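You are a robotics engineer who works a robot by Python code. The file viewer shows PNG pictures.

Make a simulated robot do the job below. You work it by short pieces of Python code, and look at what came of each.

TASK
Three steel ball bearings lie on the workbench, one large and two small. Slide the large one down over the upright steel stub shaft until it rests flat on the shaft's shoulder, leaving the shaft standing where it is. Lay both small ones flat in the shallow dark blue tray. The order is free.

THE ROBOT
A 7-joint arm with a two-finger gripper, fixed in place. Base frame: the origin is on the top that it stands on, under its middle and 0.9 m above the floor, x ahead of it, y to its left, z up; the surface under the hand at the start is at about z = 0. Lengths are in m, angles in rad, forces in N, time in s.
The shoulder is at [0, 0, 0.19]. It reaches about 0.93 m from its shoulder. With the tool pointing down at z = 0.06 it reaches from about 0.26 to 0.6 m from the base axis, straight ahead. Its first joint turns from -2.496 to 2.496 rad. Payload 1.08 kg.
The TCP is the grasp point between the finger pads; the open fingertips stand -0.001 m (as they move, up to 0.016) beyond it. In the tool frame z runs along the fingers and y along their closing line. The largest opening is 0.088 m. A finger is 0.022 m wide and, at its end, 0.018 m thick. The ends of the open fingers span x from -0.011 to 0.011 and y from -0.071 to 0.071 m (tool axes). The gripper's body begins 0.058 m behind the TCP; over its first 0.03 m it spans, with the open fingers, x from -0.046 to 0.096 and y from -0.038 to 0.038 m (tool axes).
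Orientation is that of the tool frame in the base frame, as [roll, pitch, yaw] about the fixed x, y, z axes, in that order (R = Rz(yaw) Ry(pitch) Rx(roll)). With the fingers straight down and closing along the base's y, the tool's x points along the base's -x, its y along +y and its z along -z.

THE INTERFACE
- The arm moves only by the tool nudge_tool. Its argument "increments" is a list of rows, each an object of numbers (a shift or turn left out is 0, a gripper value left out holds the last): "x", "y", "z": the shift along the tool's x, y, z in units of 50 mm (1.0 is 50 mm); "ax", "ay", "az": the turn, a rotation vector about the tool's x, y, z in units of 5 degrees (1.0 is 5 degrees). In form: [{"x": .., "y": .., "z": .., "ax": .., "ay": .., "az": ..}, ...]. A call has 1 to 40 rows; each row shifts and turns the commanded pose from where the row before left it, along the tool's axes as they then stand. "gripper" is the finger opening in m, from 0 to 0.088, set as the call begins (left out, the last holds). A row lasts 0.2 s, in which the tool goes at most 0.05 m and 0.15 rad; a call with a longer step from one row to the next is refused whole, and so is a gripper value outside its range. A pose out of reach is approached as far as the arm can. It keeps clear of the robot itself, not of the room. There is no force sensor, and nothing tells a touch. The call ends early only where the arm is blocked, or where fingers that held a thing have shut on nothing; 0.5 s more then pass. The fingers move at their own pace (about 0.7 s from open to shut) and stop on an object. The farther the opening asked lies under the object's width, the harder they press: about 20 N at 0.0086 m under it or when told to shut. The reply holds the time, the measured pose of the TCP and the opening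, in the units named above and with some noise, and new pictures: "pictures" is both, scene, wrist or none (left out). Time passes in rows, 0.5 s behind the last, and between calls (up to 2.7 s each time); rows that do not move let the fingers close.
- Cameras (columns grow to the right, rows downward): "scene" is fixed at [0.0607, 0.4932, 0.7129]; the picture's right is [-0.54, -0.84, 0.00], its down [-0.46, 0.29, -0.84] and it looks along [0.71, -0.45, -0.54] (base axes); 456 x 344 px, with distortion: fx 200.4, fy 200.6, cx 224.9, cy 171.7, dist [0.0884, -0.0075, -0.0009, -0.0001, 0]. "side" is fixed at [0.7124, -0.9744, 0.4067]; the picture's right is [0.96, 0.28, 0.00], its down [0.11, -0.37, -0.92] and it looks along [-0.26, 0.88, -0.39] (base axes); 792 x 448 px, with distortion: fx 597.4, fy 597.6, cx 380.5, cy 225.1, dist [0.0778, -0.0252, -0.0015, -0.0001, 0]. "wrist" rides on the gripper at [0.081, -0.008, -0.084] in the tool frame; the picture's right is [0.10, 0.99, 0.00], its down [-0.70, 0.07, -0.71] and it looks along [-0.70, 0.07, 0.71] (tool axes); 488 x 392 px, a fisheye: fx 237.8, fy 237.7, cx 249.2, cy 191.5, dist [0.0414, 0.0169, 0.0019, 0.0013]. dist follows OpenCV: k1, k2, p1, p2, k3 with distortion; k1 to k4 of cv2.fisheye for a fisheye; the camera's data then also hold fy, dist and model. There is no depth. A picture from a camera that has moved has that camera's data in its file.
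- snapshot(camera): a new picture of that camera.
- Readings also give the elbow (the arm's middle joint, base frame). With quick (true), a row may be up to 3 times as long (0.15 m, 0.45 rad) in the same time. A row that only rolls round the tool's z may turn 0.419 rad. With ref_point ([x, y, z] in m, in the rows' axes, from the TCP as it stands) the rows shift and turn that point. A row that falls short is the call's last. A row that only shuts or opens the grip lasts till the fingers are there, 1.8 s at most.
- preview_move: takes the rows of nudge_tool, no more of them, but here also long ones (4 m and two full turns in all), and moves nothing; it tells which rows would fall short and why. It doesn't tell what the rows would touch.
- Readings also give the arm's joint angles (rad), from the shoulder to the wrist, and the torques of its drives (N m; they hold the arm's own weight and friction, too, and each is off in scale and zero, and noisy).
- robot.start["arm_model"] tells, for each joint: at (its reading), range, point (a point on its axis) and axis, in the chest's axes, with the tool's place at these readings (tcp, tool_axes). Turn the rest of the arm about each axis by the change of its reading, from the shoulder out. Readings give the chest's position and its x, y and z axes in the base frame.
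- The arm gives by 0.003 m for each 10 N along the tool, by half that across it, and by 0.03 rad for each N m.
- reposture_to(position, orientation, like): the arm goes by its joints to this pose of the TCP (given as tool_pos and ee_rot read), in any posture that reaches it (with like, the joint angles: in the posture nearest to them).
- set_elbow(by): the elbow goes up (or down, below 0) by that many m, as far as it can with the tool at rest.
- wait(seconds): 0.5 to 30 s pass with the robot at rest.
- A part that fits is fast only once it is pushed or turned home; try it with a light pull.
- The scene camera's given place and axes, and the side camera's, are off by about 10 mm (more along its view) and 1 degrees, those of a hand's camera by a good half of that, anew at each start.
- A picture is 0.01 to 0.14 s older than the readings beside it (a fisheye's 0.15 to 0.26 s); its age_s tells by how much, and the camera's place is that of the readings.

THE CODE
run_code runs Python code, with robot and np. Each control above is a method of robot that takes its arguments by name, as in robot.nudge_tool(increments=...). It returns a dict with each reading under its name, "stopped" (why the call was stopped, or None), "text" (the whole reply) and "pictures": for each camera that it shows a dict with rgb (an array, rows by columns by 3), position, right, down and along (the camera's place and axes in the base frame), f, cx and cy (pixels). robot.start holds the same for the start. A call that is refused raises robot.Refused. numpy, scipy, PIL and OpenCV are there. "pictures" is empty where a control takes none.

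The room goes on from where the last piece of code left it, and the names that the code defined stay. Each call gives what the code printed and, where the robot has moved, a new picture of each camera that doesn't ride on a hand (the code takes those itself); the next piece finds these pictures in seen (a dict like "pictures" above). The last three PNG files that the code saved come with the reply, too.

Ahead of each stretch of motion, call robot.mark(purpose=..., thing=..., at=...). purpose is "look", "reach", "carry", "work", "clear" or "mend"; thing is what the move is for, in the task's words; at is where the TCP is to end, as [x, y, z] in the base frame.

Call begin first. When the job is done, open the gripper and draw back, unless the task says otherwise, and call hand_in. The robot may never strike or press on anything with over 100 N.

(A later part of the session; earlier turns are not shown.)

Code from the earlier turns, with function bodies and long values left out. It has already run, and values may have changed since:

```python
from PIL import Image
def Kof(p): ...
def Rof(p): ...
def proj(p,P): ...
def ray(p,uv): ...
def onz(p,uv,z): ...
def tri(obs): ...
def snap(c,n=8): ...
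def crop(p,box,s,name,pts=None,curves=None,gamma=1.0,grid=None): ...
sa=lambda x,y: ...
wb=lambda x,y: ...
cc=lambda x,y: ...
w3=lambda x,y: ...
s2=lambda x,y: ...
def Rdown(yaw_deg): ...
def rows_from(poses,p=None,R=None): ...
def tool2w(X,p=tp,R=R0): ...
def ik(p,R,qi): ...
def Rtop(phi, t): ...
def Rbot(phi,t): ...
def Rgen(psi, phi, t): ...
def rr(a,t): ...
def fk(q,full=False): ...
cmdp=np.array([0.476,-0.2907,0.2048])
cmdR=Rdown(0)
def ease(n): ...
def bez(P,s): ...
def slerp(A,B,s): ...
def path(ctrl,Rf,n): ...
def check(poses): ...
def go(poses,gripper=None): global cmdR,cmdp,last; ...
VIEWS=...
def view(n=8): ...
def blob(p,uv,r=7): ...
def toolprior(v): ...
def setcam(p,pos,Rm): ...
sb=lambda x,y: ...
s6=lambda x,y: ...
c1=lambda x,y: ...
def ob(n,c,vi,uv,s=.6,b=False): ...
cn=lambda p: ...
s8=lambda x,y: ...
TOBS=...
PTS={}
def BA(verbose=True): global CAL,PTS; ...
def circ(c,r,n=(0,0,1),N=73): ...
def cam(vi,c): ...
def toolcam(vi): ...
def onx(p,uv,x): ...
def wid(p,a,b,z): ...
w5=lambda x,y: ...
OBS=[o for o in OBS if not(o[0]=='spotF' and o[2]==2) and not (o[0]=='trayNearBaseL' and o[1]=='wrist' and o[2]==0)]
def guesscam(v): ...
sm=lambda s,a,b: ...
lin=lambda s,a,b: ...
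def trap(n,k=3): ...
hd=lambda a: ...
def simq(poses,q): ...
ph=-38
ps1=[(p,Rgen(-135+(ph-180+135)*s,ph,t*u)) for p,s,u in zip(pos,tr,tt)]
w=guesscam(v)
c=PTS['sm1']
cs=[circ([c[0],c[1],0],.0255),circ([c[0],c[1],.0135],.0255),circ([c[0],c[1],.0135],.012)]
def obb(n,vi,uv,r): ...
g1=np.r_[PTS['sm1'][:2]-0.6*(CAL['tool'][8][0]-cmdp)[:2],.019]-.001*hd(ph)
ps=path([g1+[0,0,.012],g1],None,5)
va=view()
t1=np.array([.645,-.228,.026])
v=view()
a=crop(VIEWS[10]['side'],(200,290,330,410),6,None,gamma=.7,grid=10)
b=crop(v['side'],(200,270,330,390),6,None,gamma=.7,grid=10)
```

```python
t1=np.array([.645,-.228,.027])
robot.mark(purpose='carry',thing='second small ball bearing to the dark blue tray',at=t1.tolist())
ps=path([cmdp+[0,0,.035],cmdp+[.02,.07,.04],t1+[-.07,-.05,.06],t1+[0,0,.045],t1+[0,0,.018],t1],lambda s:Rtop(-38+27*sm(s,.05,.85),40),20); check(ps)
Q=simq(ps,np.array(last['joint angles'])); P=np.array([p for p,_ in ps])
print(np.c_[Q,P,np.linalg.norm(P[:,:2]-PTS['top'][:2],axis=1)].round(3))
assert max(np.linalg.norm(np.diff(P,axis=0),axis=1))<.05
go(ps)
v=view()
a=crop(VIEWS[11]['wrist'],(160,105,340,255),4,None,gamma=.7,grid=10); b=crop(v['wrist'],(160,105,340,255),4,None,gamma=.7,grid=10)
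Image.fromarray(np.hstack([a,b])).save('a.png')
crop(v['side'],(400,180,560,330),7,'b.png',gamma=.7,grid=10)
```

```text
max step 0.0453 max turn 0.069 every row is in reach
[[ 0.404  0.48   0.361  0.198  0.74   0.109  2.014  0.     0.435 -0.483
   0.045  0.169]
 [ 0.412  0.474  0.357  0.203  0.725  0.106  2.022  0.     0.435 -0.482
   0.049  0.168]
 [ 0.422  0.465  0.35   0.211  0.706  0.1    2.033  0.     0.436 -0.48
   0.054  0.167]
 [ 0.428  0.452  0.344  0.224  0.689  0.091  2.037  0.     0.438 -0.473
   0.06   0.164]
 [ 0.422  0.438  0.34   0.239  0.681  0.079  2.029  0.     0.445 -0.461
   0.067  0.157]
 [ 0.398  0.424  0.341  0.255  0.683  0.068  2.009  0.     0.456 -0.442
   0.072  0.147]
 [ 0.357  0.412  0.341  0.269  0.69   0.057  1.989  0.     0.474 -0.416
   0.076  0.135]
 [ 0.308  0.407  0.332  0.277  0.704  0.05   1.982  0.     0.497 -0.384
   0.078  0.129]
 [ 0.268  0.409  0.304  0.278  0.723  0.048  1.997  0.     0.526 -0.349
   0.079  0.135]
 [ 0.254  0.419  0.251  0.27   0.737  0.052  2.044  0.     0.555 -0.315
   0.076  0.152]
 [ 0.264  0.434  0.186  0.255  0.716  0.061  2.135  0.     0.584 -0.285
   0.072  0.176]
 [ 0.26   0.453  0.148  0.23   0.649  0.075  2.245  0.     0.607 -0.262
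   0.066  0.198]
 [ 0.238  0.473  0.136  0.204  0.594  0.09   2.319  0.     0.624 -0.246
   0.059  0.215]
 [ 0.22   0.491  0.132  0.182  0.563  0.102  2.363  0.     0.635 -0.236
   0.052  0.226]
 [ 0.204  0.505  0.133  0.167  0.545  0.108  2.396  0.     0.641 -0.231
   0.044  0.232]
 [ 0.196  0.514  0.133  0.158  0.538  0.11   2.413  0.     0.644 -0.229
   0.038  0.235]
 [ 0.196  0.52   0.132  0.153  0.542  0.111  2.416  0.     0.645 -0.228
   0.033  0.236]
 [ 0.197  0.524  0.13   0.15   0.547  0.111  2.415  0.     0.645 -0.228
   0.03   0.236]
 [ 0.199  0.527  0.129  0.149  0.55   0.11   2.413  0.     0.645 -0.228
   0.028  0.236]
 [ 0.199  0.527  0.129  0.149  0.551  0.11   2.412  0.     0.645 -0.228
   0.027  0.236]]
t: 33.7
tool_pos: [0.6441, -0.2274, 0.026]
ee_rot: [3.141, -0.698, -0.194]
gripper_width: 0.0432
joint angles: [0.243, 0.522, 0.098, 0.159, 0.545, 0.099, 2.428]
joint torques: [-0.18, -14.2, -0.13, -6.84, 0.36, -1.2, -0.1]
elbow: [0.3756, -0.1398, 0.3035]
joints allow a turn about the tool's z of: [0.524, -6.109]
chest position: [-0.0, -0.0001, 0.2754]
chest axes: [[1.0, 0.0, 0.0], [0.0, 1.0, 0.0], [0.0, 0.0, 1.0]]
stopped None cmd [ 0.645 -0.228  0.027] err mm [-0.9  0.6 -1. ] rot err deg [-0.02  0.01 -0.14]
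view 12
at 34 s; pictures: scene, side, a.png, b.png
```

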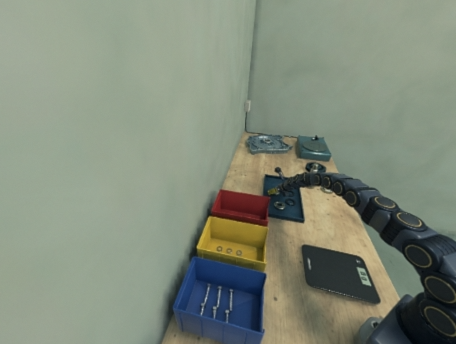

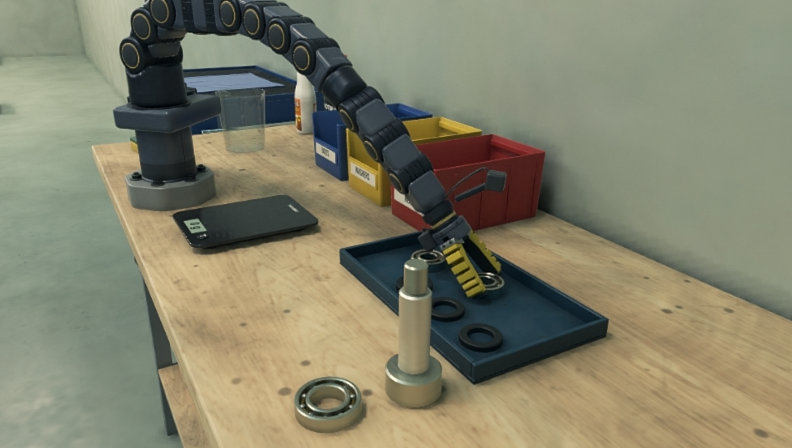

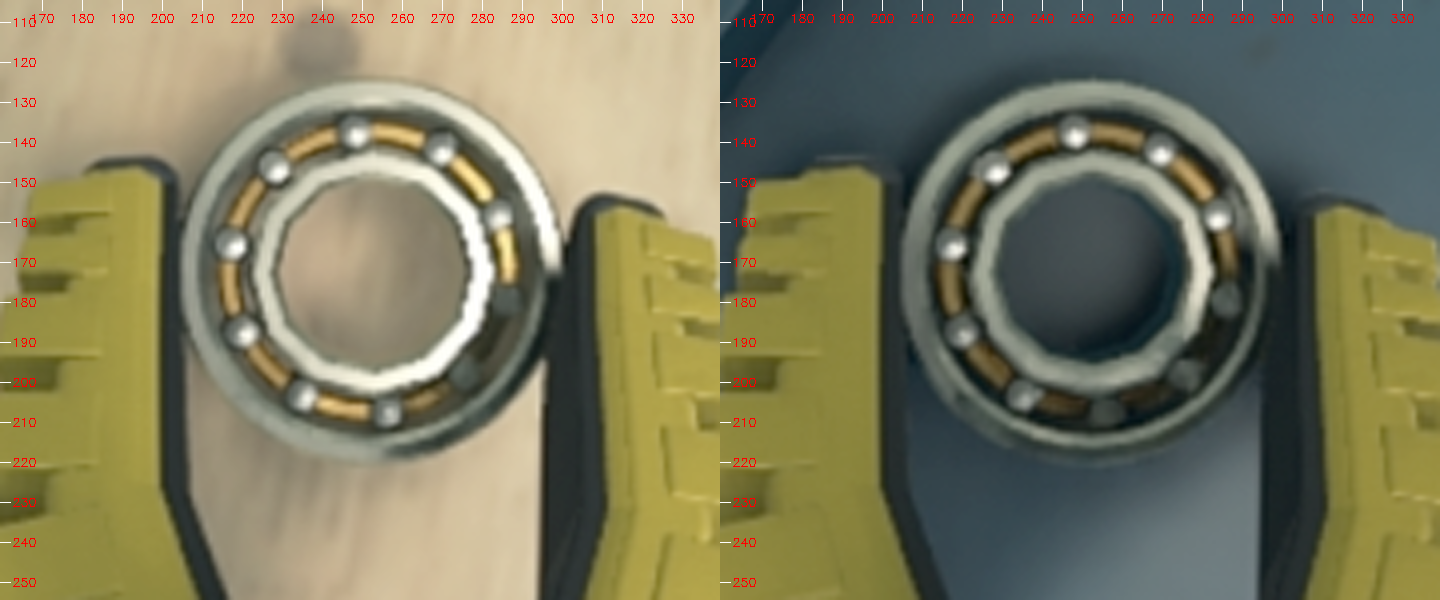

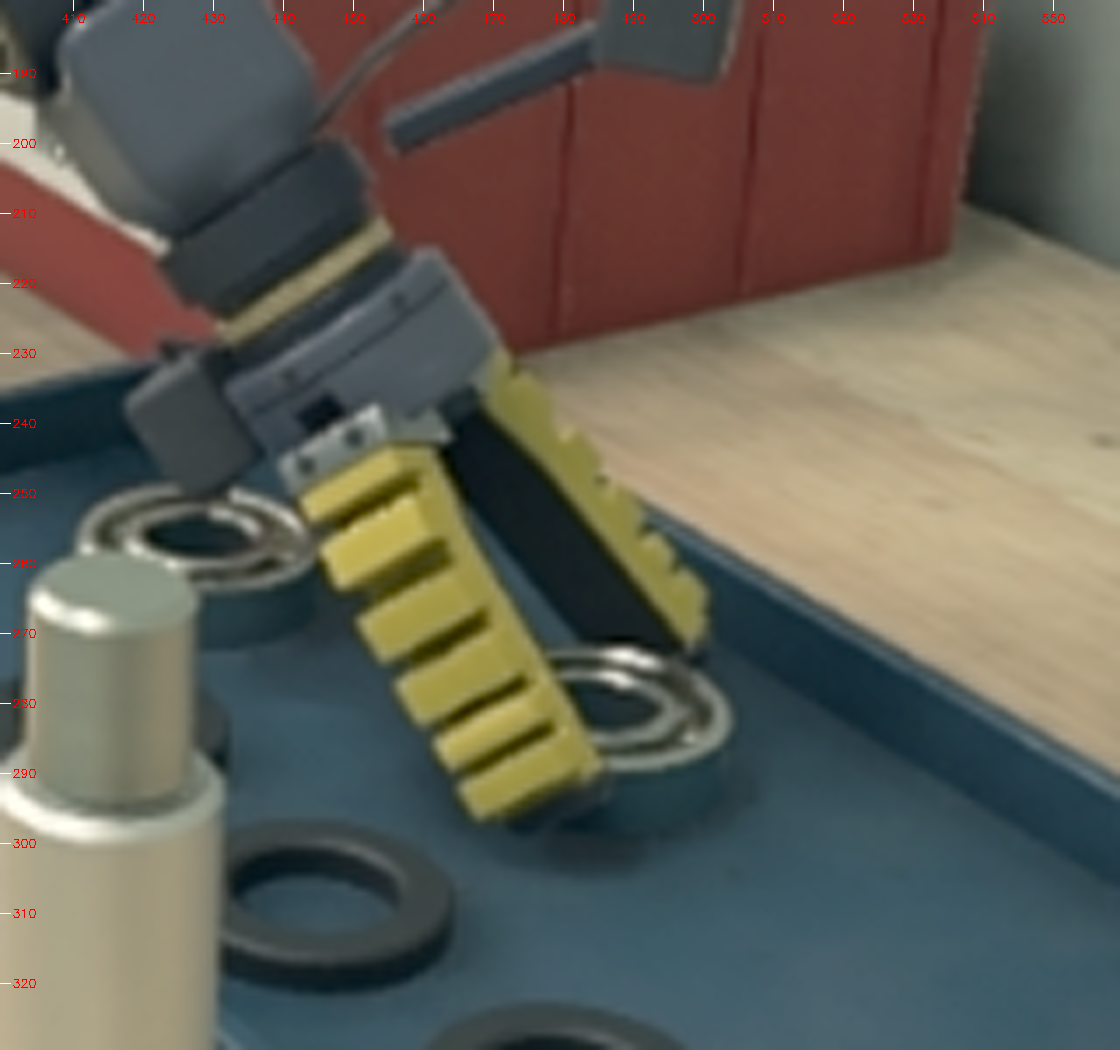

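```python
B=np.r_[PTS['big'][:2],0]; SH=np.r_[PTS['top'][:2],0]
def plan(t,p1,p2,n=20,extra=0):
    gb=B+[0,0,.019]-.006*hd(p1); hb=gb+[0,0,.033]-.010*hd(p1)
    s=ease(n)
    pos=[bez([cmdp,cmdp+[-.005,0,.05],cmdp+[-.04,-.01,.06],[.50,-.36,.075],[.49,-.48,.075],hb+[0,0,.015]-.01*hd(p1),hb],u) for u in s]
    a=[(p,Rtop(-11+(p1+11)*sm(u,.05,.85),40+(t-40)*sm(u,.55,1.0))) for p,u in zip(pos,s)]
    st=SH-(.008-extra)*hd(p2)
    b=[(gb,Rtop(p1,t)),(gb+[0,0,.06],Rtop(p1,t)),(gb+[0,0,.12],Rtop(p1,t)),(gb+[0,0,.17],Rtop(p1,t)),((gb+st)/2*[1,1,0]+[0,0,.195],Rtop((p1+p2)/2,t))]+[(st+[0,0,z],Rtop(p2,t)) for z in [.185,.15,.12,.09,.07,.05-extra]]
    return a,b
for t in [50,52,54]:
    for d in [0,5,10]:
        for ex in [0,.005]:
            a,b=plan(t,-44.4+d,-37.4+d,extra=ex)
            print(t,d,ex,robot.preview_move(increments=rows_from(a+b))['text'][:150])
a,b=plan(52,-37,-32)
P=np.array([p for p,_ in a+b])
print(np.c_[simq(a+b,np.array(last['joint angles'])),P,np.linalg.norm(P[:,:2]-SH[:2],axis=1)].round(2))
```

```text
50 0 0 every row is in reach
50 0 0.005 would fall short: row 30, 31 (row 30: joint 7 at its end (1 is at the shoulder); short by 0.011 m and 0.017 rad; no clear posture reaches the last pos
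50 5 0 every row is in reach
50 5 0.005 would fall short: row 31 (row 31: joint 2 at its end (1 is at the shoulder); short by 0.026 m and 0.0 rad; no clear posture reaches the last pose from
50 10 0 every row is in reach
50 10 0.005 would fall short: row 30, 31 (row 30: the arm can't take that pose from this posture; short by 0.01 m and 0.0 rad; no clear posture reaches the last p
52 0 0 every row is in reach
52 0 0.005 would fall short: row 31 (row 31: joint 2, 7 at its end (1 is at the shoulder); short by 0.019 m and 0.0 rad; no clear posture reaches the last pose f
52 5 0 every row is in reach
52 5 0.005 would fall short: row 31 (row 31: joint 2 at its end (1 is at the shoulder); short by 0.014 m and 0.0 rad; no clear posture reaches the last pose from
52 10 0 every row is in reach
52 10 0.005 would fall short: row 31 (row 31: joint 2 at its end (1 is at the shoulder); short by 0.018 m and 0.0 rad; no clear posture reaches the last pose from
54 0 0 every row is in reach
54 0 0.005 every row is in reach
54 5 0 every row is in reach
54 5 0.005 every row is in reach
54 10 0 every row is in reach
54 10 0.005 would fall short: row 31 (row 31: joint 2 at its end (1 is at the shoulder); short by 0.011 m and 0.0 rad; no clear posture reaches the last pose from
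[[ 0.24  0.52  0.1   0.15  0.54  0.11  2.44  0.    0.64 -0.23  0.03  0.24]
 [ 0.24  0.52  0.1   0.16  0.53  0.1   2.43  0.    0.64 -0.23  0.03  0.24]
 [ 0.24  0.51  0.1   0.17  0.54  0.1   2.42  0.    0.64 -0.23  0.04  0.23]
 [ 0.25  0.49  0.1   0.18  0.55  0.1   2.4   0.    0.64 -0.23  0.05  0.23]
 [ 0.27  0.47  0.1   0.2   0.57  0.09  2.37  0.    0.63 -0.24  0.06  0.23]
 [ 0.28  0.46  0.11  0.23  0.61  0.08  2.31  0.    0.62 -0.25  0.07  0.21]
 [ 0.27  0.44  0.15  0.24  0.66  0.07  2.23  0.    0.6  -0.26  0.07  0.2 ]
 [ 0.26  0.43  0.2   0.26  0.68  0.06  2.16  0.    0.58 -0.29  0.08  0.17]
 [ 0.28  0.43  0.23  0.26  0.67  0.06  2.14  0.    0.56 -0.32  0.08  0.14]
 [ 0.34  0.43  0.23  0.25  0.63  0.06  2.19  0.    0.54 -0.36  0.08  0.12]
 [ 0.4   0.44  0.23  0.23  0.57  0.07  2.27  0.    0.52 -0.4   0.07  0.1 ]
 [ 0.41  0.46  0.25  0.21  0.6   0.09  2.26  0.    0.51 -0.43  0.07  0.09]
 [ 0.39  0.49  0.28  0.17  0.69  0.1   2.19  0.    0.51 -0.46  0.07  0.1 ]
 [ 0.35  0.52  0.32  0.14  0.8   0.11  2.13  0.    0.5  -0.48  0.07  0.1 ]
 [ 0.32  0.55  0.34  0.11  0.88  0.13  2.1   0.    0.51 -0.49  0.06  0.1 ]
 [ 0.31  0.57  0.35  0.08  0.94  0.14  2.09  0.    0.51 -0.5   0.06  0.1 ]
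 [ 0.31  0.59  0.34  0.07  0.96  0.14  2.1   0.    0.51 -0.5   0.06  0.1 ]
 [ 0.32  0.59  0.34  0.06  0.97  0.14  2.11  0.    0.51 -0.5   0.05  0.1 ]
 [ 0.33  0.6   0.33  0.06  0.97  0.14  2.12  0.    0.51 -0.5   0.05  0.1 ]
 [ 0.34  0.6   0.33  0.06  0.96  0.14  2.12  0.    0.51 -0.5   0.05  0.1 ]
 [ 0.52  0.64  0.2   0.02  0.83  0.13  2.29  0.    0.52 -0.51  0.02  0.1 ]
 [ 0.46  0.56  0.25  0.08  0.83  0.12  2.2   0.    0.52 -0.51  0.08  0.1 ]
 [ 0.48  0.49  0.24  0.12  0.64  0.12  2.3   0.    0.52 -0.51  0.14  0.1 ]
 [ 0.47  0.45  0.25  0.13  0.45  0.14  2.46  0.    0.52 -0.51  0.19  0.1 ]
 [ 0.43  0.47  0.22  0.1   0.37  0.16  2.58  0.    0.56 -0.48  0.2   0.05]
 [ 0.4   0.5   0.2   0.06  0.33  0.18  2.69  0.    0.59 -0.46  0.18  0.01]
 [ 0.42  0.53  0.18  0.06  0.4   0.16  2.64  0.    0.59 -0.46  0.15  0.01]
 [ 0.44  0.55  0.17  0.05  0.45  0.15  2.62  0.    0.59 -0.46  0.12  0.01]
 [ 0.46  0.59  0.16  0.02  0.47  0.15  2.63  0.    0.59 -0.46  0.09  0.01]
 [ 0.47  0.62  0.14 -0.01  0.46  0.16  2.67  0.    0.59 -0.46  0.07  0.01]
 [ 0.56  0.65  0.08 -0.04  0.36  0.16  2.77  0.    0.59 -0.46  0.05  0.01]]
at 34 s; pictures: scene, side
```

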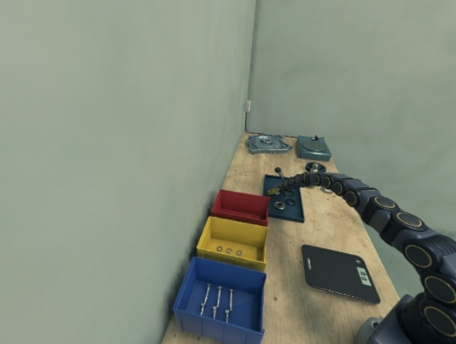

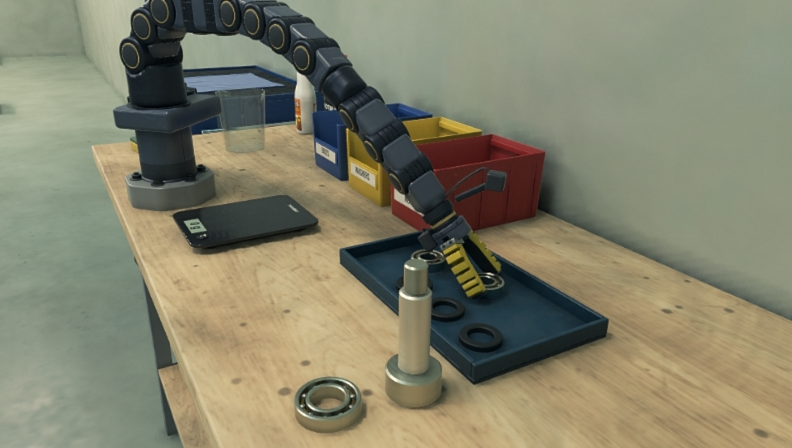

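```python
T=55; p1=-39; p2=-33
a,b=plan(T,p1,p2,n=20,extra=.005); check(a); check(a+b)
print(simq(a+b,np.array(last['joint angles']))[9:].round(2))
robot.mark(purpose='clear',thing='second small ball bearing in the tray',at=cmdp.tolist())
go([(cmdp,cmdR)],gripper=.060)
robot.mark(purpose='reach',thing='large ball bearing',at=b[0][0].tolist())
go(a,gripper=.069)
v=view()
w=guesscam(v); c=B
cs=[circ([c[0],c[1],0],.034),circ([c[0],c[1],.0135],.034),circ([c[0],c[1],.0135],.018)]
crop(w,(0,0,488,392),3,'a.png',pts=proj(w,[PTS[n] for n in PTS]))
crop(w,(180,135,320,275),8,'b.png',curves=[proj(w,k) for k in cs],grid=10)
crop(v['side'],(200,170,520,440),4,'c.png',grid=20,gamma=.8)
```

```text
max step 0.042 max turn 0.071 every row is in reach
max step 0.06 max turn 0.071 every row is in reach
[[ 0.36  0.43  0.21  0.26  0.61  0.05  2.25  0.  ]
 [ 0.42  0.44  0.21  0.24  0.52  0.06  2.35  0.  ]
 [ 0.42  0.46  0.24  0.21  0.58  0.07  2.31  0.  ]
 [ 0.35  0.49  0.3   0.18  0.72  0.09  2.18  0.  ]
 [ 0.26  0.53  0.37  0.13  0.86  0.11  2.1   0.  ]
 [ 0.21  0.57  0.4   0.09  0.97  0.13  2.08  0.  ]
 [ 0.2   0.6   0.41  0.06  1.04  0.14  2.09  0.  ]
 [ 0.2   0.62  0.4   0.05  1.07  0.14  2.1   0.  ]
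 [ 0.21  0.62  0.4   0.04  1.08  0.14  2.1   0.  ]
 [ 0.22  0.63  0.39  0.04  1.08  0.14  2.11  0.  ]
 [ 0.23  0.63  0.39  0.04  1.08  0.14  2.11  0.  ]
 [ 0.44  0.65  0.25  0.02  1.02  0.11  2.16  0.  ]
 [ 0.35  0.57  0.31  0.08  0.99  0.11  2.08  0.  ]
 [ 0.43  0.49  0.27  0.14  0.82  0.09  2.13  0.  ]
 [ 0.49  0.44  0.23  0.16  0.56  0.09  2.36  0.  ]
 [ 0.44  0.46  0.22  0.12  0.43  0.12  2.53  0.  ]
 [ 0.4   0.5   0.19  0.07  0.38  0.15  2.66  0.  ]
 [ 0.43  0.53  0.17  0.07  0.45  0.13  2.6   0.  ]
 [ 0.45  0.55  0.16  0.05  0.51  0.12  2.58  0.  ]
 [ 0.46  0.59  0.15  0.03  0.52  0.12  2.59  0.  ]
 [ 0.48  0.62  0.14 -0.    0.49  0.13  2.65  0.  ]
 [ 0.67  0.65  0.   -0.02  0.25  0.12  2.85  0.11]]
t: 34.3
tool_pos: [0.6455, -0.228, 0.0273]
ee_rot: [3.141, -0.698, -0.194]
gripper_width: 0.0618
joint angles: [0.239, 0.524, 0.099, 0.155, 0.538, 0.103, 2.435]
joint torques: [-0.68, -10.99, 0.24, -4.01, 0.32, -0.65, -0.05]
elbow: [0.3741, -0.1408, 0.2996]
joints allow a turn about the tool's z of: [0.524, -6.109]
chest position: [-0.0, -0.0001, 0.2754]
chest axes: [[1.0, 0.0, 0.0], [0.0, 1.0, 0.0], [0.0, 0.0, 1.0]]
stopped None cmd [ 0.645 -0.228  0.027] err mm [0.5 0.  0.3] rot err deg [-0.02  0.01 -0.14]
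t: 38.6
tool_pos: [0.5129, -0.504, 0.0529]
ee_rot: [-3.138, -0.957, -0.686]
gripper_width: 0.0701
joint angles: [0.312, 0.588, 0.333, 0.084, 1.203, 0.11, 1.89]
joint torques: [-0.73, -9.37, 0.88, -4.45, 0.41, -0.41, -0.06]
elbow: [0.2906, -0.2596, 0.2615]
joints allow a turn about the tool's z of: [2.618, -5.236]
chest position: [-0.0, -0.0001, 0.2754]
chest axes: [[1.0, 0.0, 0.0], [0.0, 1.0, 0.0], [0.0, 0.0, 1.0]]
stopped None cmd [ 0.5128 -0.5039  0.052 ] err mm [ 0.1 -0.1  0.9] rot err deg [ 0.2   0.06 -0.14]
view 13
at 39 s; pictures: scene, side, a.png, b.png, c.png
```

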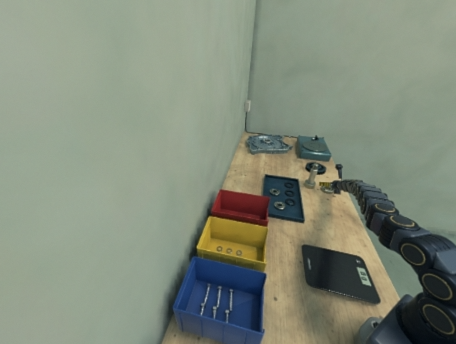

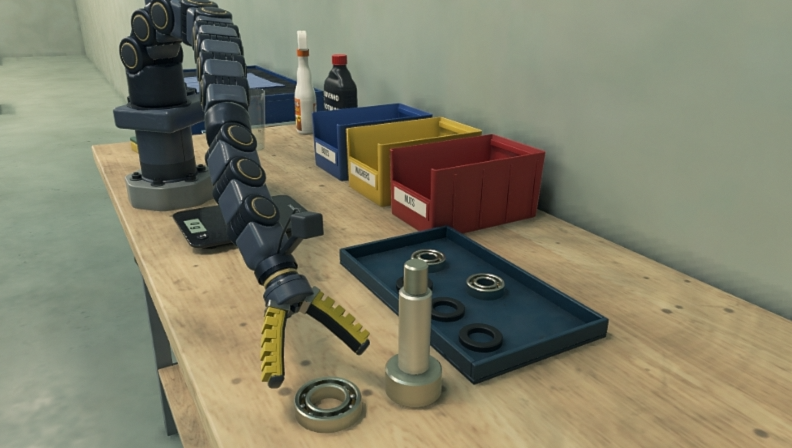

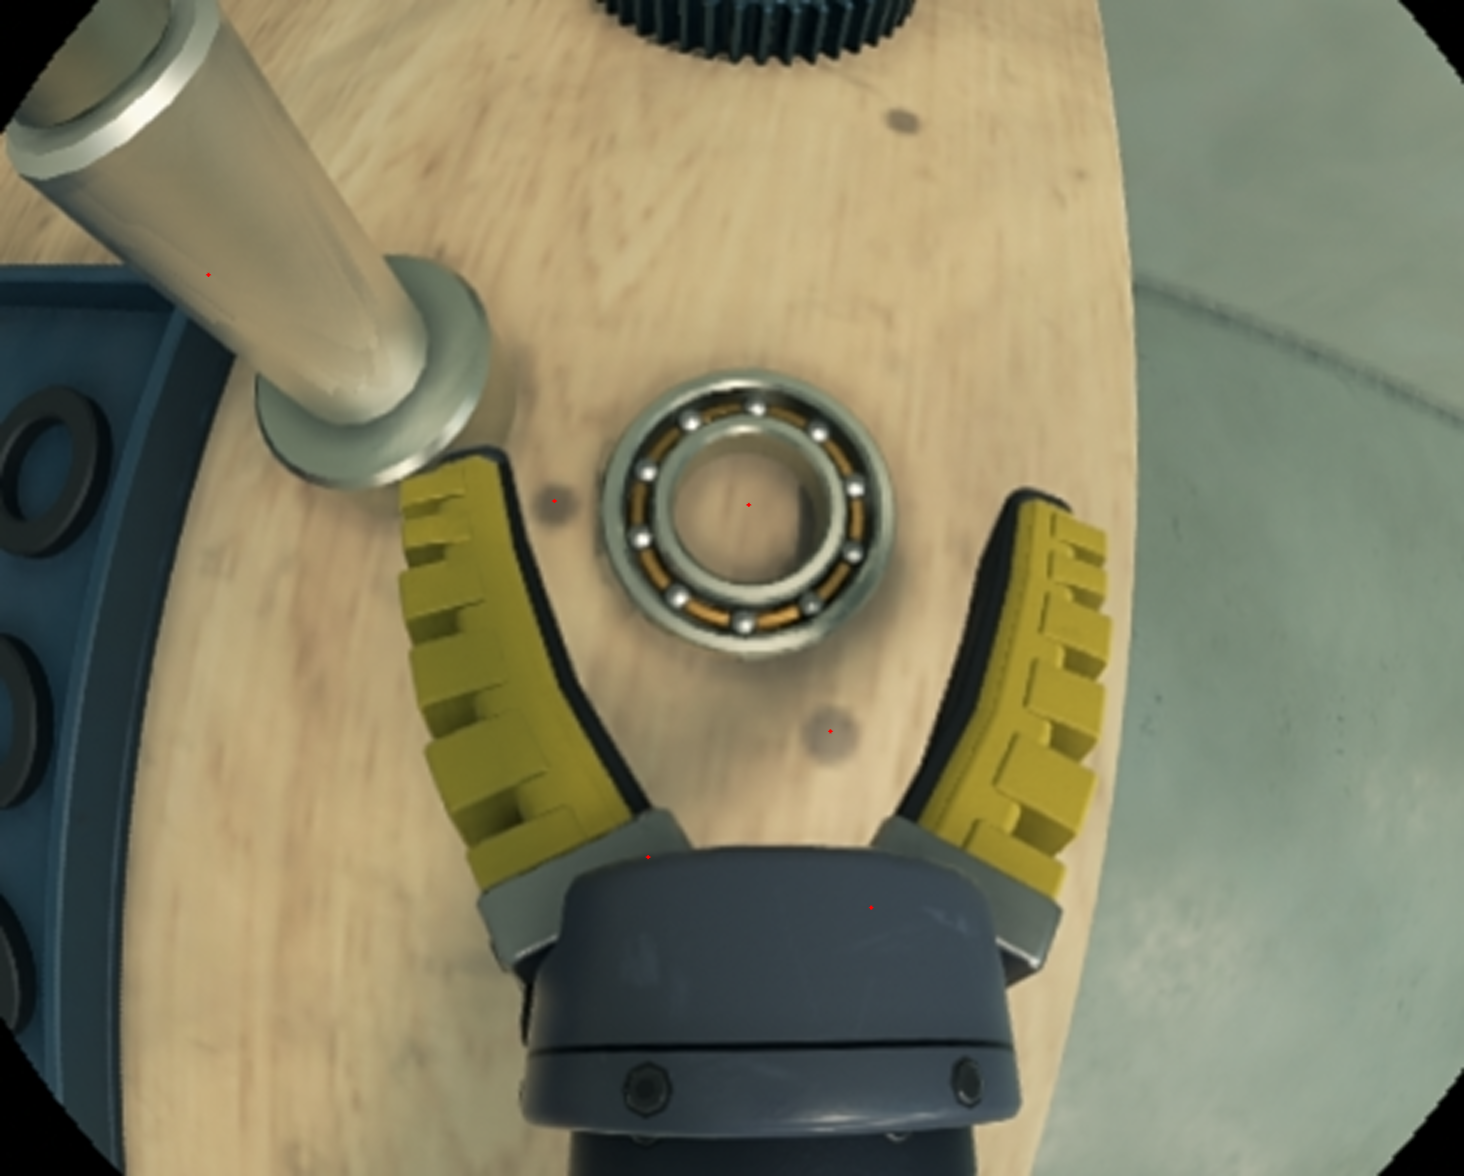

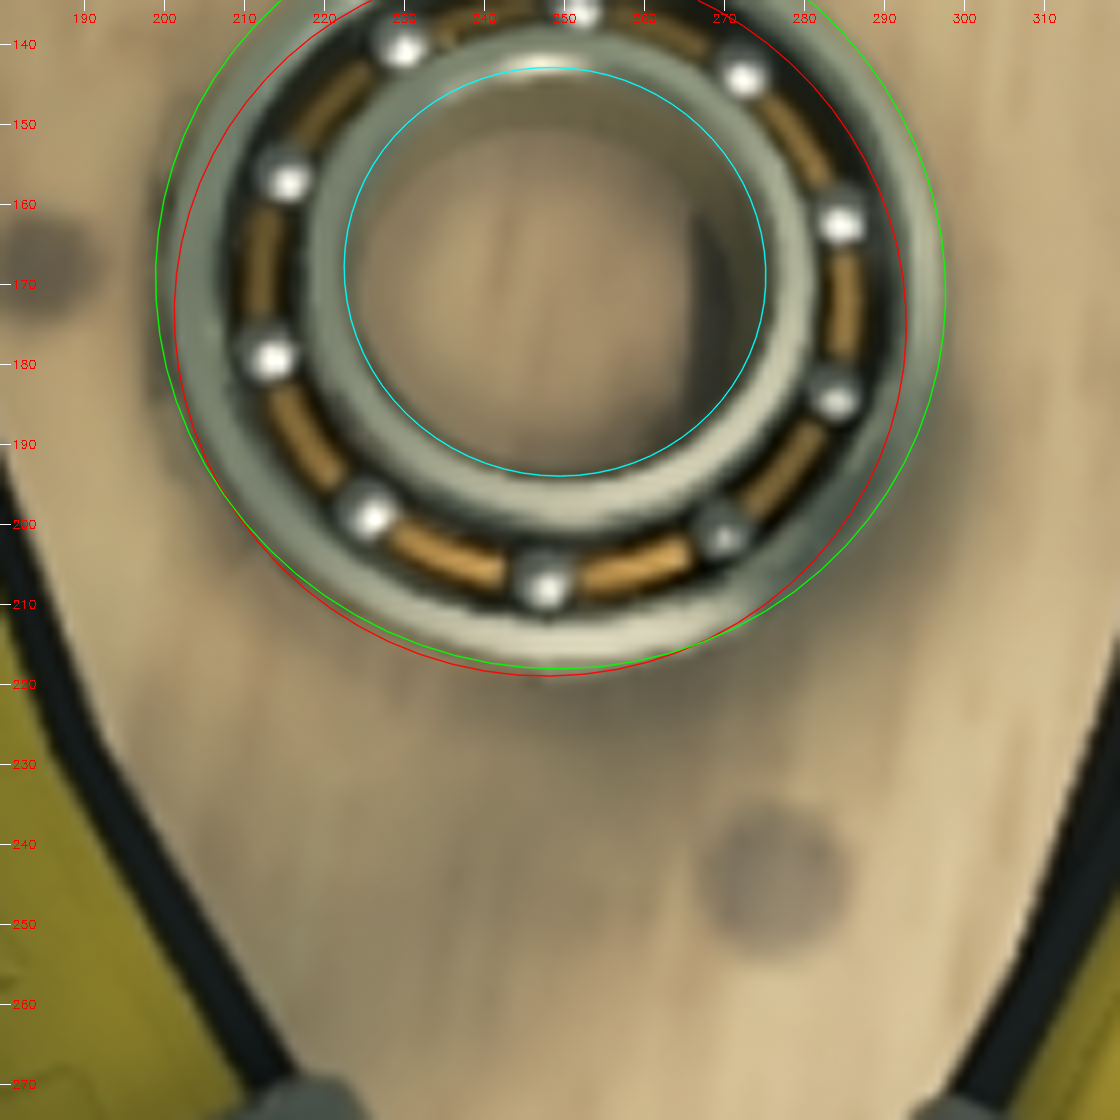

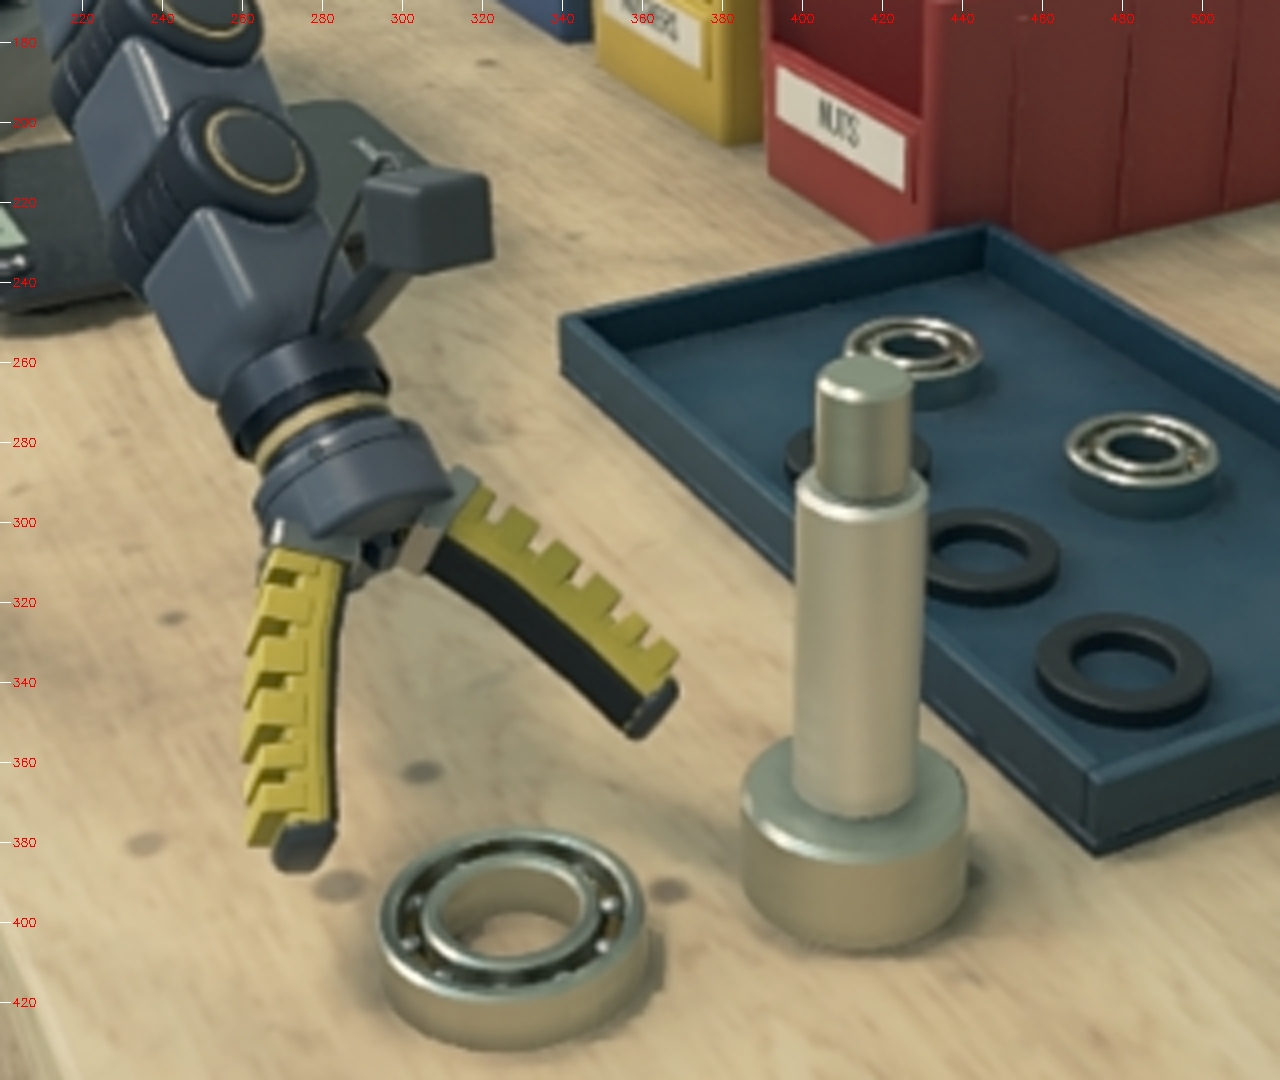

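```python
obb('spotB',13,w3(554,503),12); obb('spotC',13,w3(829,735),14)
ob('big','wrist',13,(249.6,169.0),.5)
obb('spotM',13,w3(902,121),9); ob('spotM','wrist',0,w3(149,431),b=True); ob('spotM','scene',0,cc(771,271),.5)
TOBS=[t for t in TOBS if t[0]!=8]
BA()
print(CAL['tool'][13][0]-cmdp)
B=np.r_[PTS['big'][:2],0]
gb=B+[0,0,.0167]-.004*hd(p1)-0.5*(CAL['tool'][13][0]-cmdp)*[1,1,0]
robot.mark(purpose='reach',thing='large ball bearing',at=gb.tolist())
ps=path([gb+[0,0,.010]-.004*hd(p1),gb],None,6); check(ps)
go(ps)
va=view()
go([(cmdp,cmdR)],gripper=0.0)
v=view()
a=crop(va['wrist'],(140,105,360,275),4,None,gamma=.7,grid=10); b=crop(v['wrist'],(140,105,360,275),4,None,gamma=.7,grid=10)
Image.fromarray(np.hstack([a,b])).save('a.png')
a=crop(va['side'],(255,320,395,445),6,None,gamma=.7,grid=10); b=crop(v['side'],(255,320,395,445),6,None,gamma=.7,grid=10)
Image.fromarray(np.hstack([a,b])).save('b.png')
```

```text
cost 25.6 n 131
side [ 1.9  0.3 -1.8] [ 0.56  0.07 -0.17] sd [1.6 1.5 1.7] [0.09 0.06 0.12]
scene [ 0.3 -8.3  2.8] [-0.72  0.65  0.22] sd [4.4 4.8 6.3] [0.3  0.32 0.15]
mount [-0.7 -1.9 -4.2] [-0.16 -0.34  0.36] sd [0.5 0.5 0.4] [0.07 0.1  0.12]
big residuals [] [[0.3, 0.9], [0.1, -0.7], [-0.6, 0.6], [0.9, -0.0], [-0.1, -0.5], [-0.5, 0.1], [0.4, -0.1]] {'ring': array([-0.    ,  0.    , -0.0933]), 'tip67': array([0.   , 0.042, 0.008])}
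big [ 0.5248 -0.5139  0.0136]
sm1 [ 0.4347 -0.4826  0.013 ]
sm2 [ 0.299  -0.2619  0.0133]
sm2b [ 0.3854 -0.2278  0.0138]
top [ 0.6012 -0.4598  0.1491]
trayFarL [ 0.6611 -0.4319  0.0228]
trayFarR [ 0.8015 -0.2923  0.0247]
trayNearBaseL [ 0.4227 -0.1947  0.0249]
trayNearR [ 0.5644 -0.0537  0.0249]
[0.00028155 0.00016169 0.00086645]
max step 0.0103 max turn 0.0 every row is in reach
t: 40.3
tool_pos: [0.5214, -0.5106, 0.0166]
ee_rot: [-3.138, -0.957, -0.684]
gripper_width: 0.0701
joint angles: [0.599, 0.611, 0.138, 0.068, 1.157, 0.072, 1.946]
joint torques: [-0.49, -11.02, 0.38, -4.7, 0.22, -0.3, -0.08]
elbow: [0.2848, -0.2779, 0.2344]
joints allow a turn about the tool's z of: [1.047, -5.236]
chest position: [-0.0, -0.0001, 0.2754]
chest axes: [[1.0, 0.0, 0.0], [0.0, 1.0, 0.0], [0.0, 0.0, 1.0]]
stopped None cmd [ 0.5215 -0.5115  0.0167] err mm [-0.1  0.9 -0.1] rot err deg [ 0.2   0.06 -0.02]
view 14
t: 41.2
tool_pos: [0.5215, -0.5107, 0.0165]
ee_rot: [-3.139, -0.957, -0.684]
gripper_width: 0.061
joint angles: [0.6, 0.613, 0.138, 0.066, 1.155, 0.07, 1.946]
joint torques: [-0.69, -10.73, 0.63, -5.15, 0.29, -0.3, -0.05]
elbow: [0.2848, -0.2779, 0.2344]
joints allow a turn about the tool's z of: [1.047, -5.236]
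chest position: [-0.0, -0.0001, 0.2754]
chest axes: [[1.0, 0.0, 0.0], [0.0, 1.0, 0.0], [0.0, 0.0, 1.0]]
stopped None cmd [ 0.5215 -0.5115  0.0167] err mm [-0.   0.8 -0.2] rot err deg [ 0.17  0.08 -0.07]
view 15
at 41 s; pictures: scene, side, a.png, b.png
```

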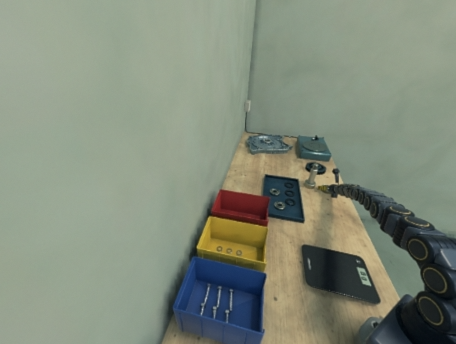

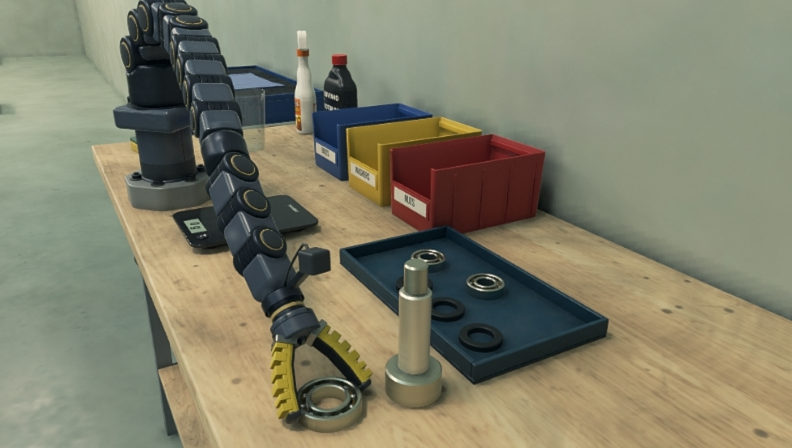

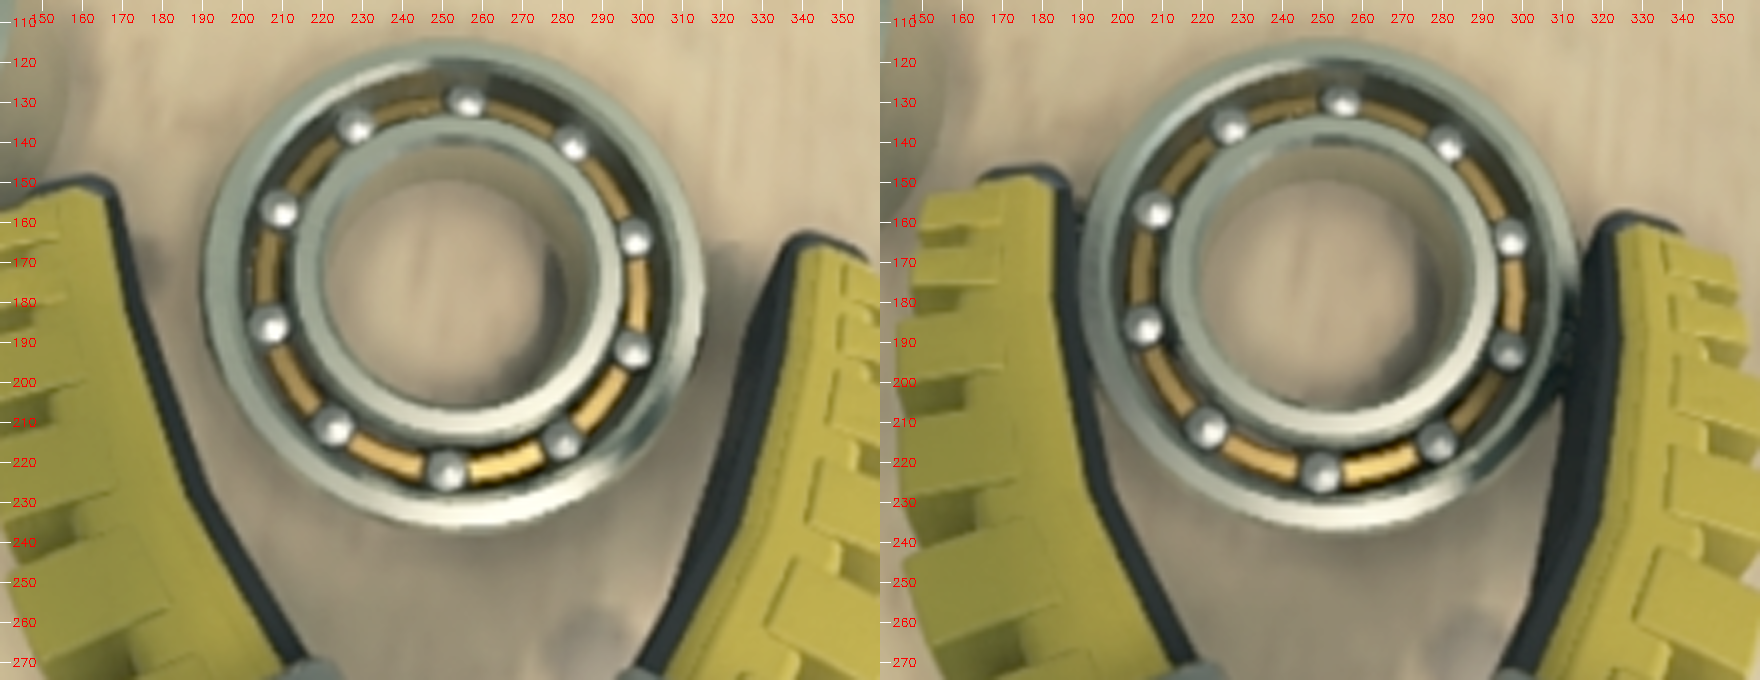

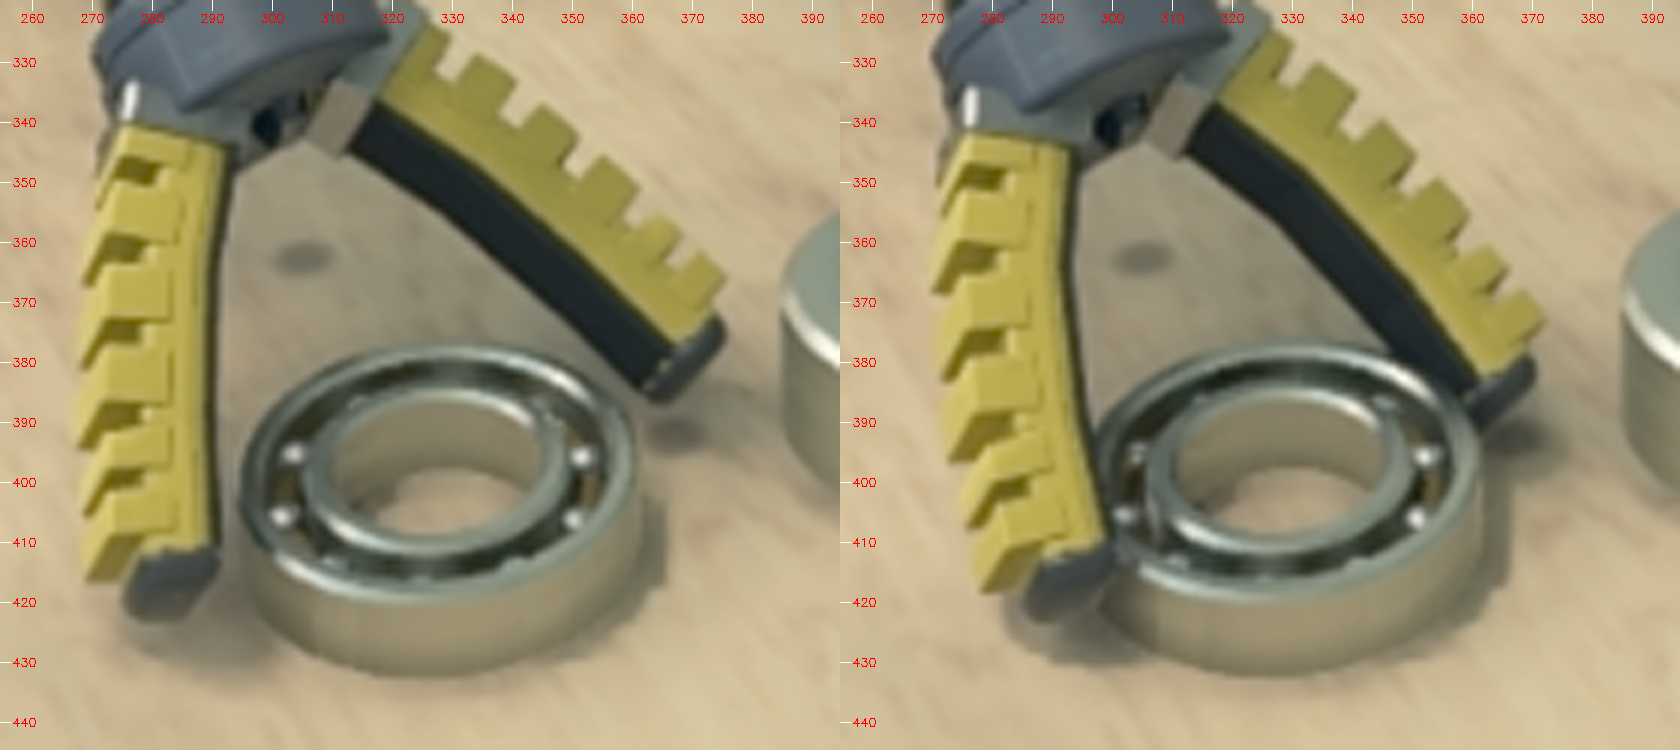

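```python
w2=snap('wrist',6); s2_=snap('side',6)
a=crop(VIEWS[15]['wrist'],(140,105,360,275),4,None,gamma=.7,grid=10); b=crop(w2,(140,105,360,275),4,None,gamma=.7,grid=10)
Image.fromarray(np.hstack([a,b])).save('a.png')
a=crop(VIEWS[15]['side'],(255,320,395,445),6,None,gamma=.7,grid=10); b=crop(s2_,(255,320,395,445),6,None,gamma=.7,grid=10)
Image.fromarray(np.hstack([a,b])).save('b.png')
print(robot.snapshot(camera='wrist')['text'])
```

```text
taken
at 41 s; pictures: a.png, b.png
```

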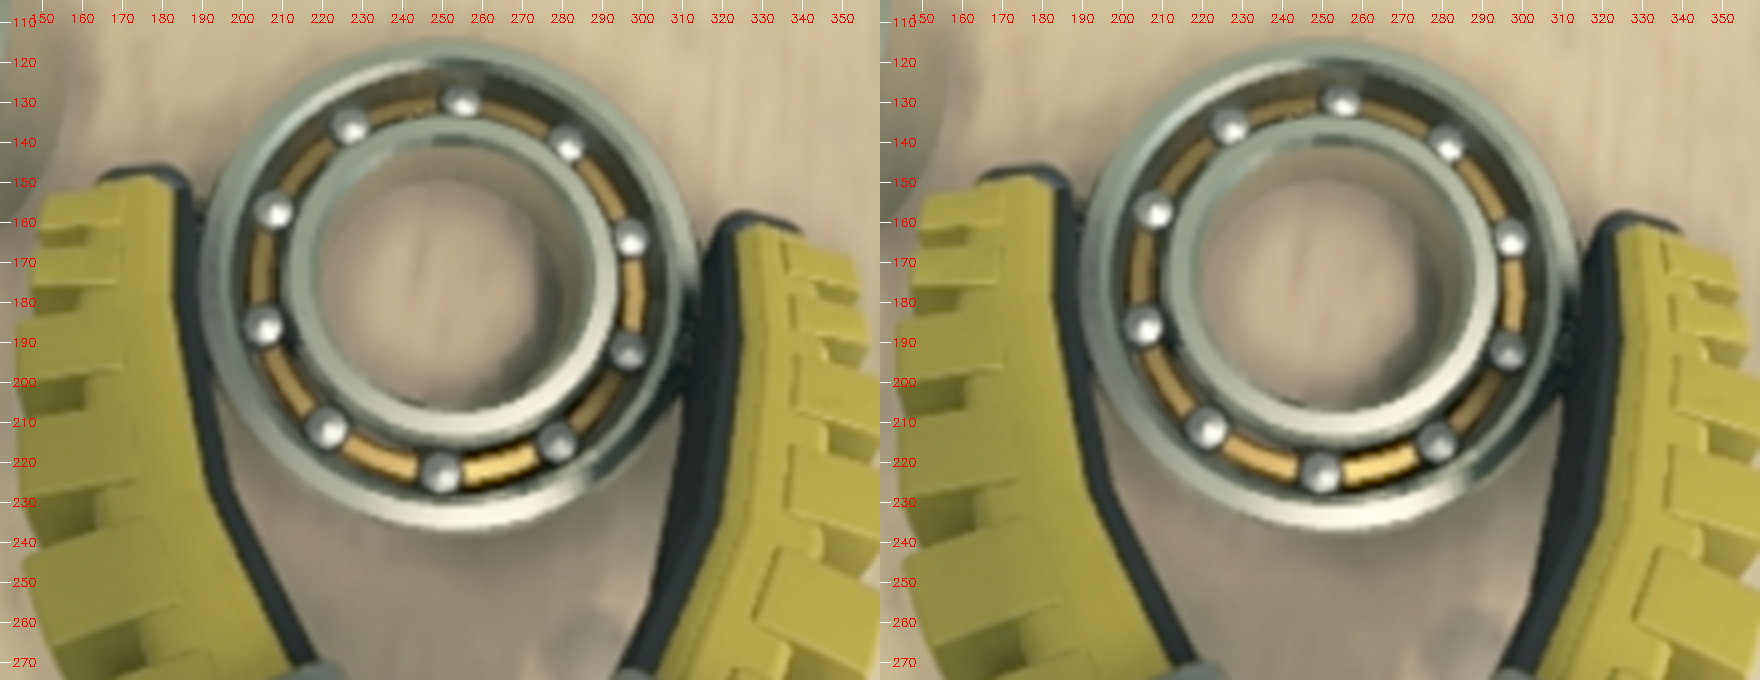

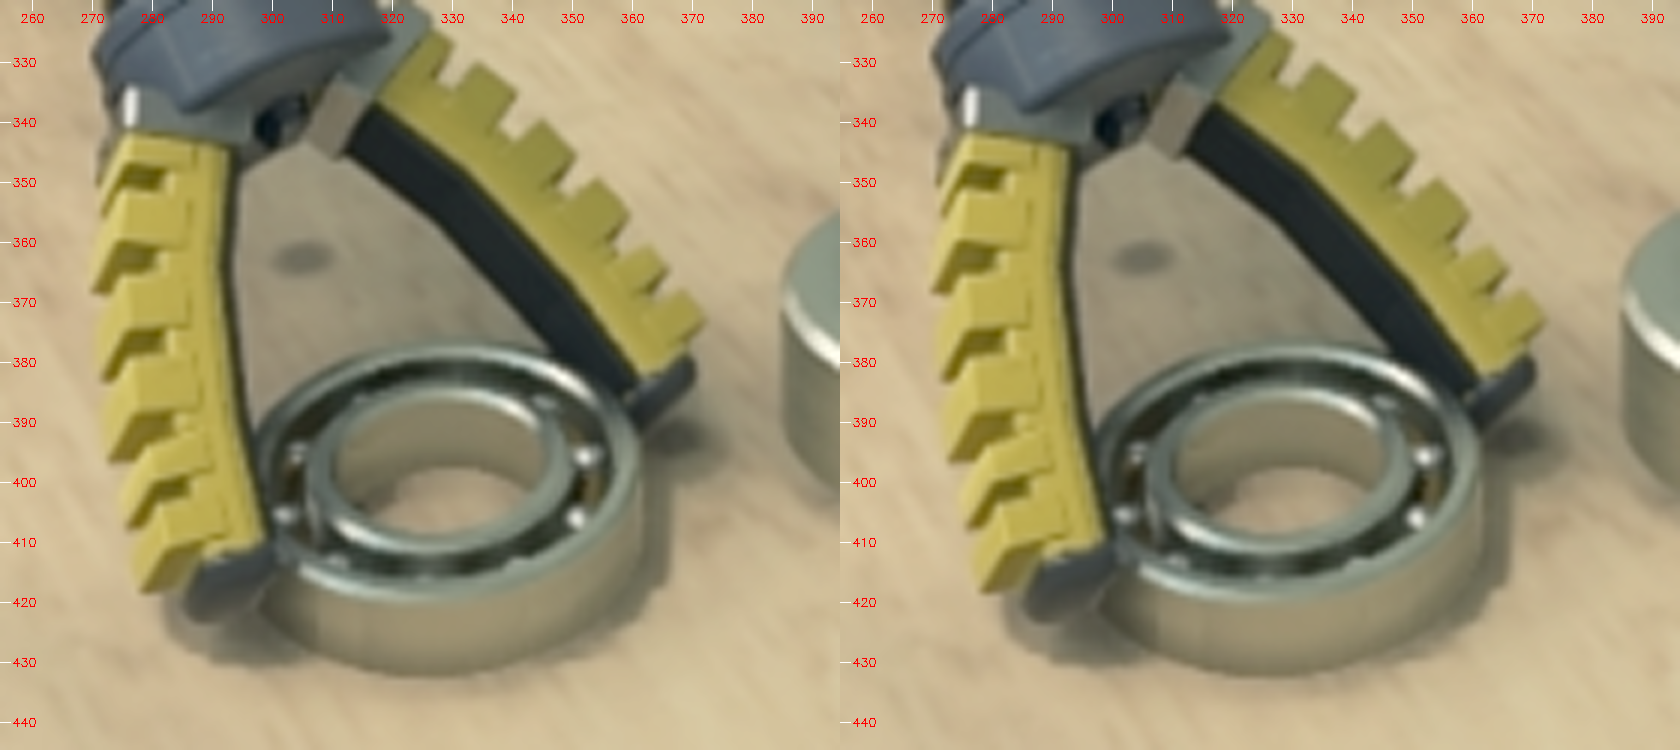

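```python
last=robot.wait(seconds=0.6); print(last['text'])
v=view()
a=crop(VIEWS[15]['wrist'],(140,105,360,275),4,None,gamma=.7,grid=10); b=crop(v['wrist'],(140,105,360,275),4,None,gamma=.7,grid=10)
Image.fromarray(np.hstack([a,b])).save('a.png')
a=crop(VIEWS[15]['side'],(255,320,395,445),6,None,gamma=.7,grid=10); b=crop(v['side'],(255,320,395,445),6,None,gamma=.7,grid=10)
Image.fromarray(np.hstack([a,b])).save('b.png')
```

```text
t: 41.8
tool_pos: [0.5215, -0.5107, 0.0165]
ee_rot: [-3.139, -0.957, -0.684]
gripper_width: 0.061
joint angles: [0.6, 0.613, 0.138, 0.066, 1.155, 0.07, 1.946]
joint torques: [-0.52, -11.06, 0.37, -5.31, 0.27, -0.22, -0.02]
elbow: [0.2848, -0.2779, 0.2344]
chest position: [-0.0, -0.0001, 0.2754]
chest axes: [[1.0, 0.0, 0.0], [0.0, 1.0, 0.0], [0.0, 0.0, 1.0]]
view 16
at 42 s; pictures: scene, side, a.png, b.png
```

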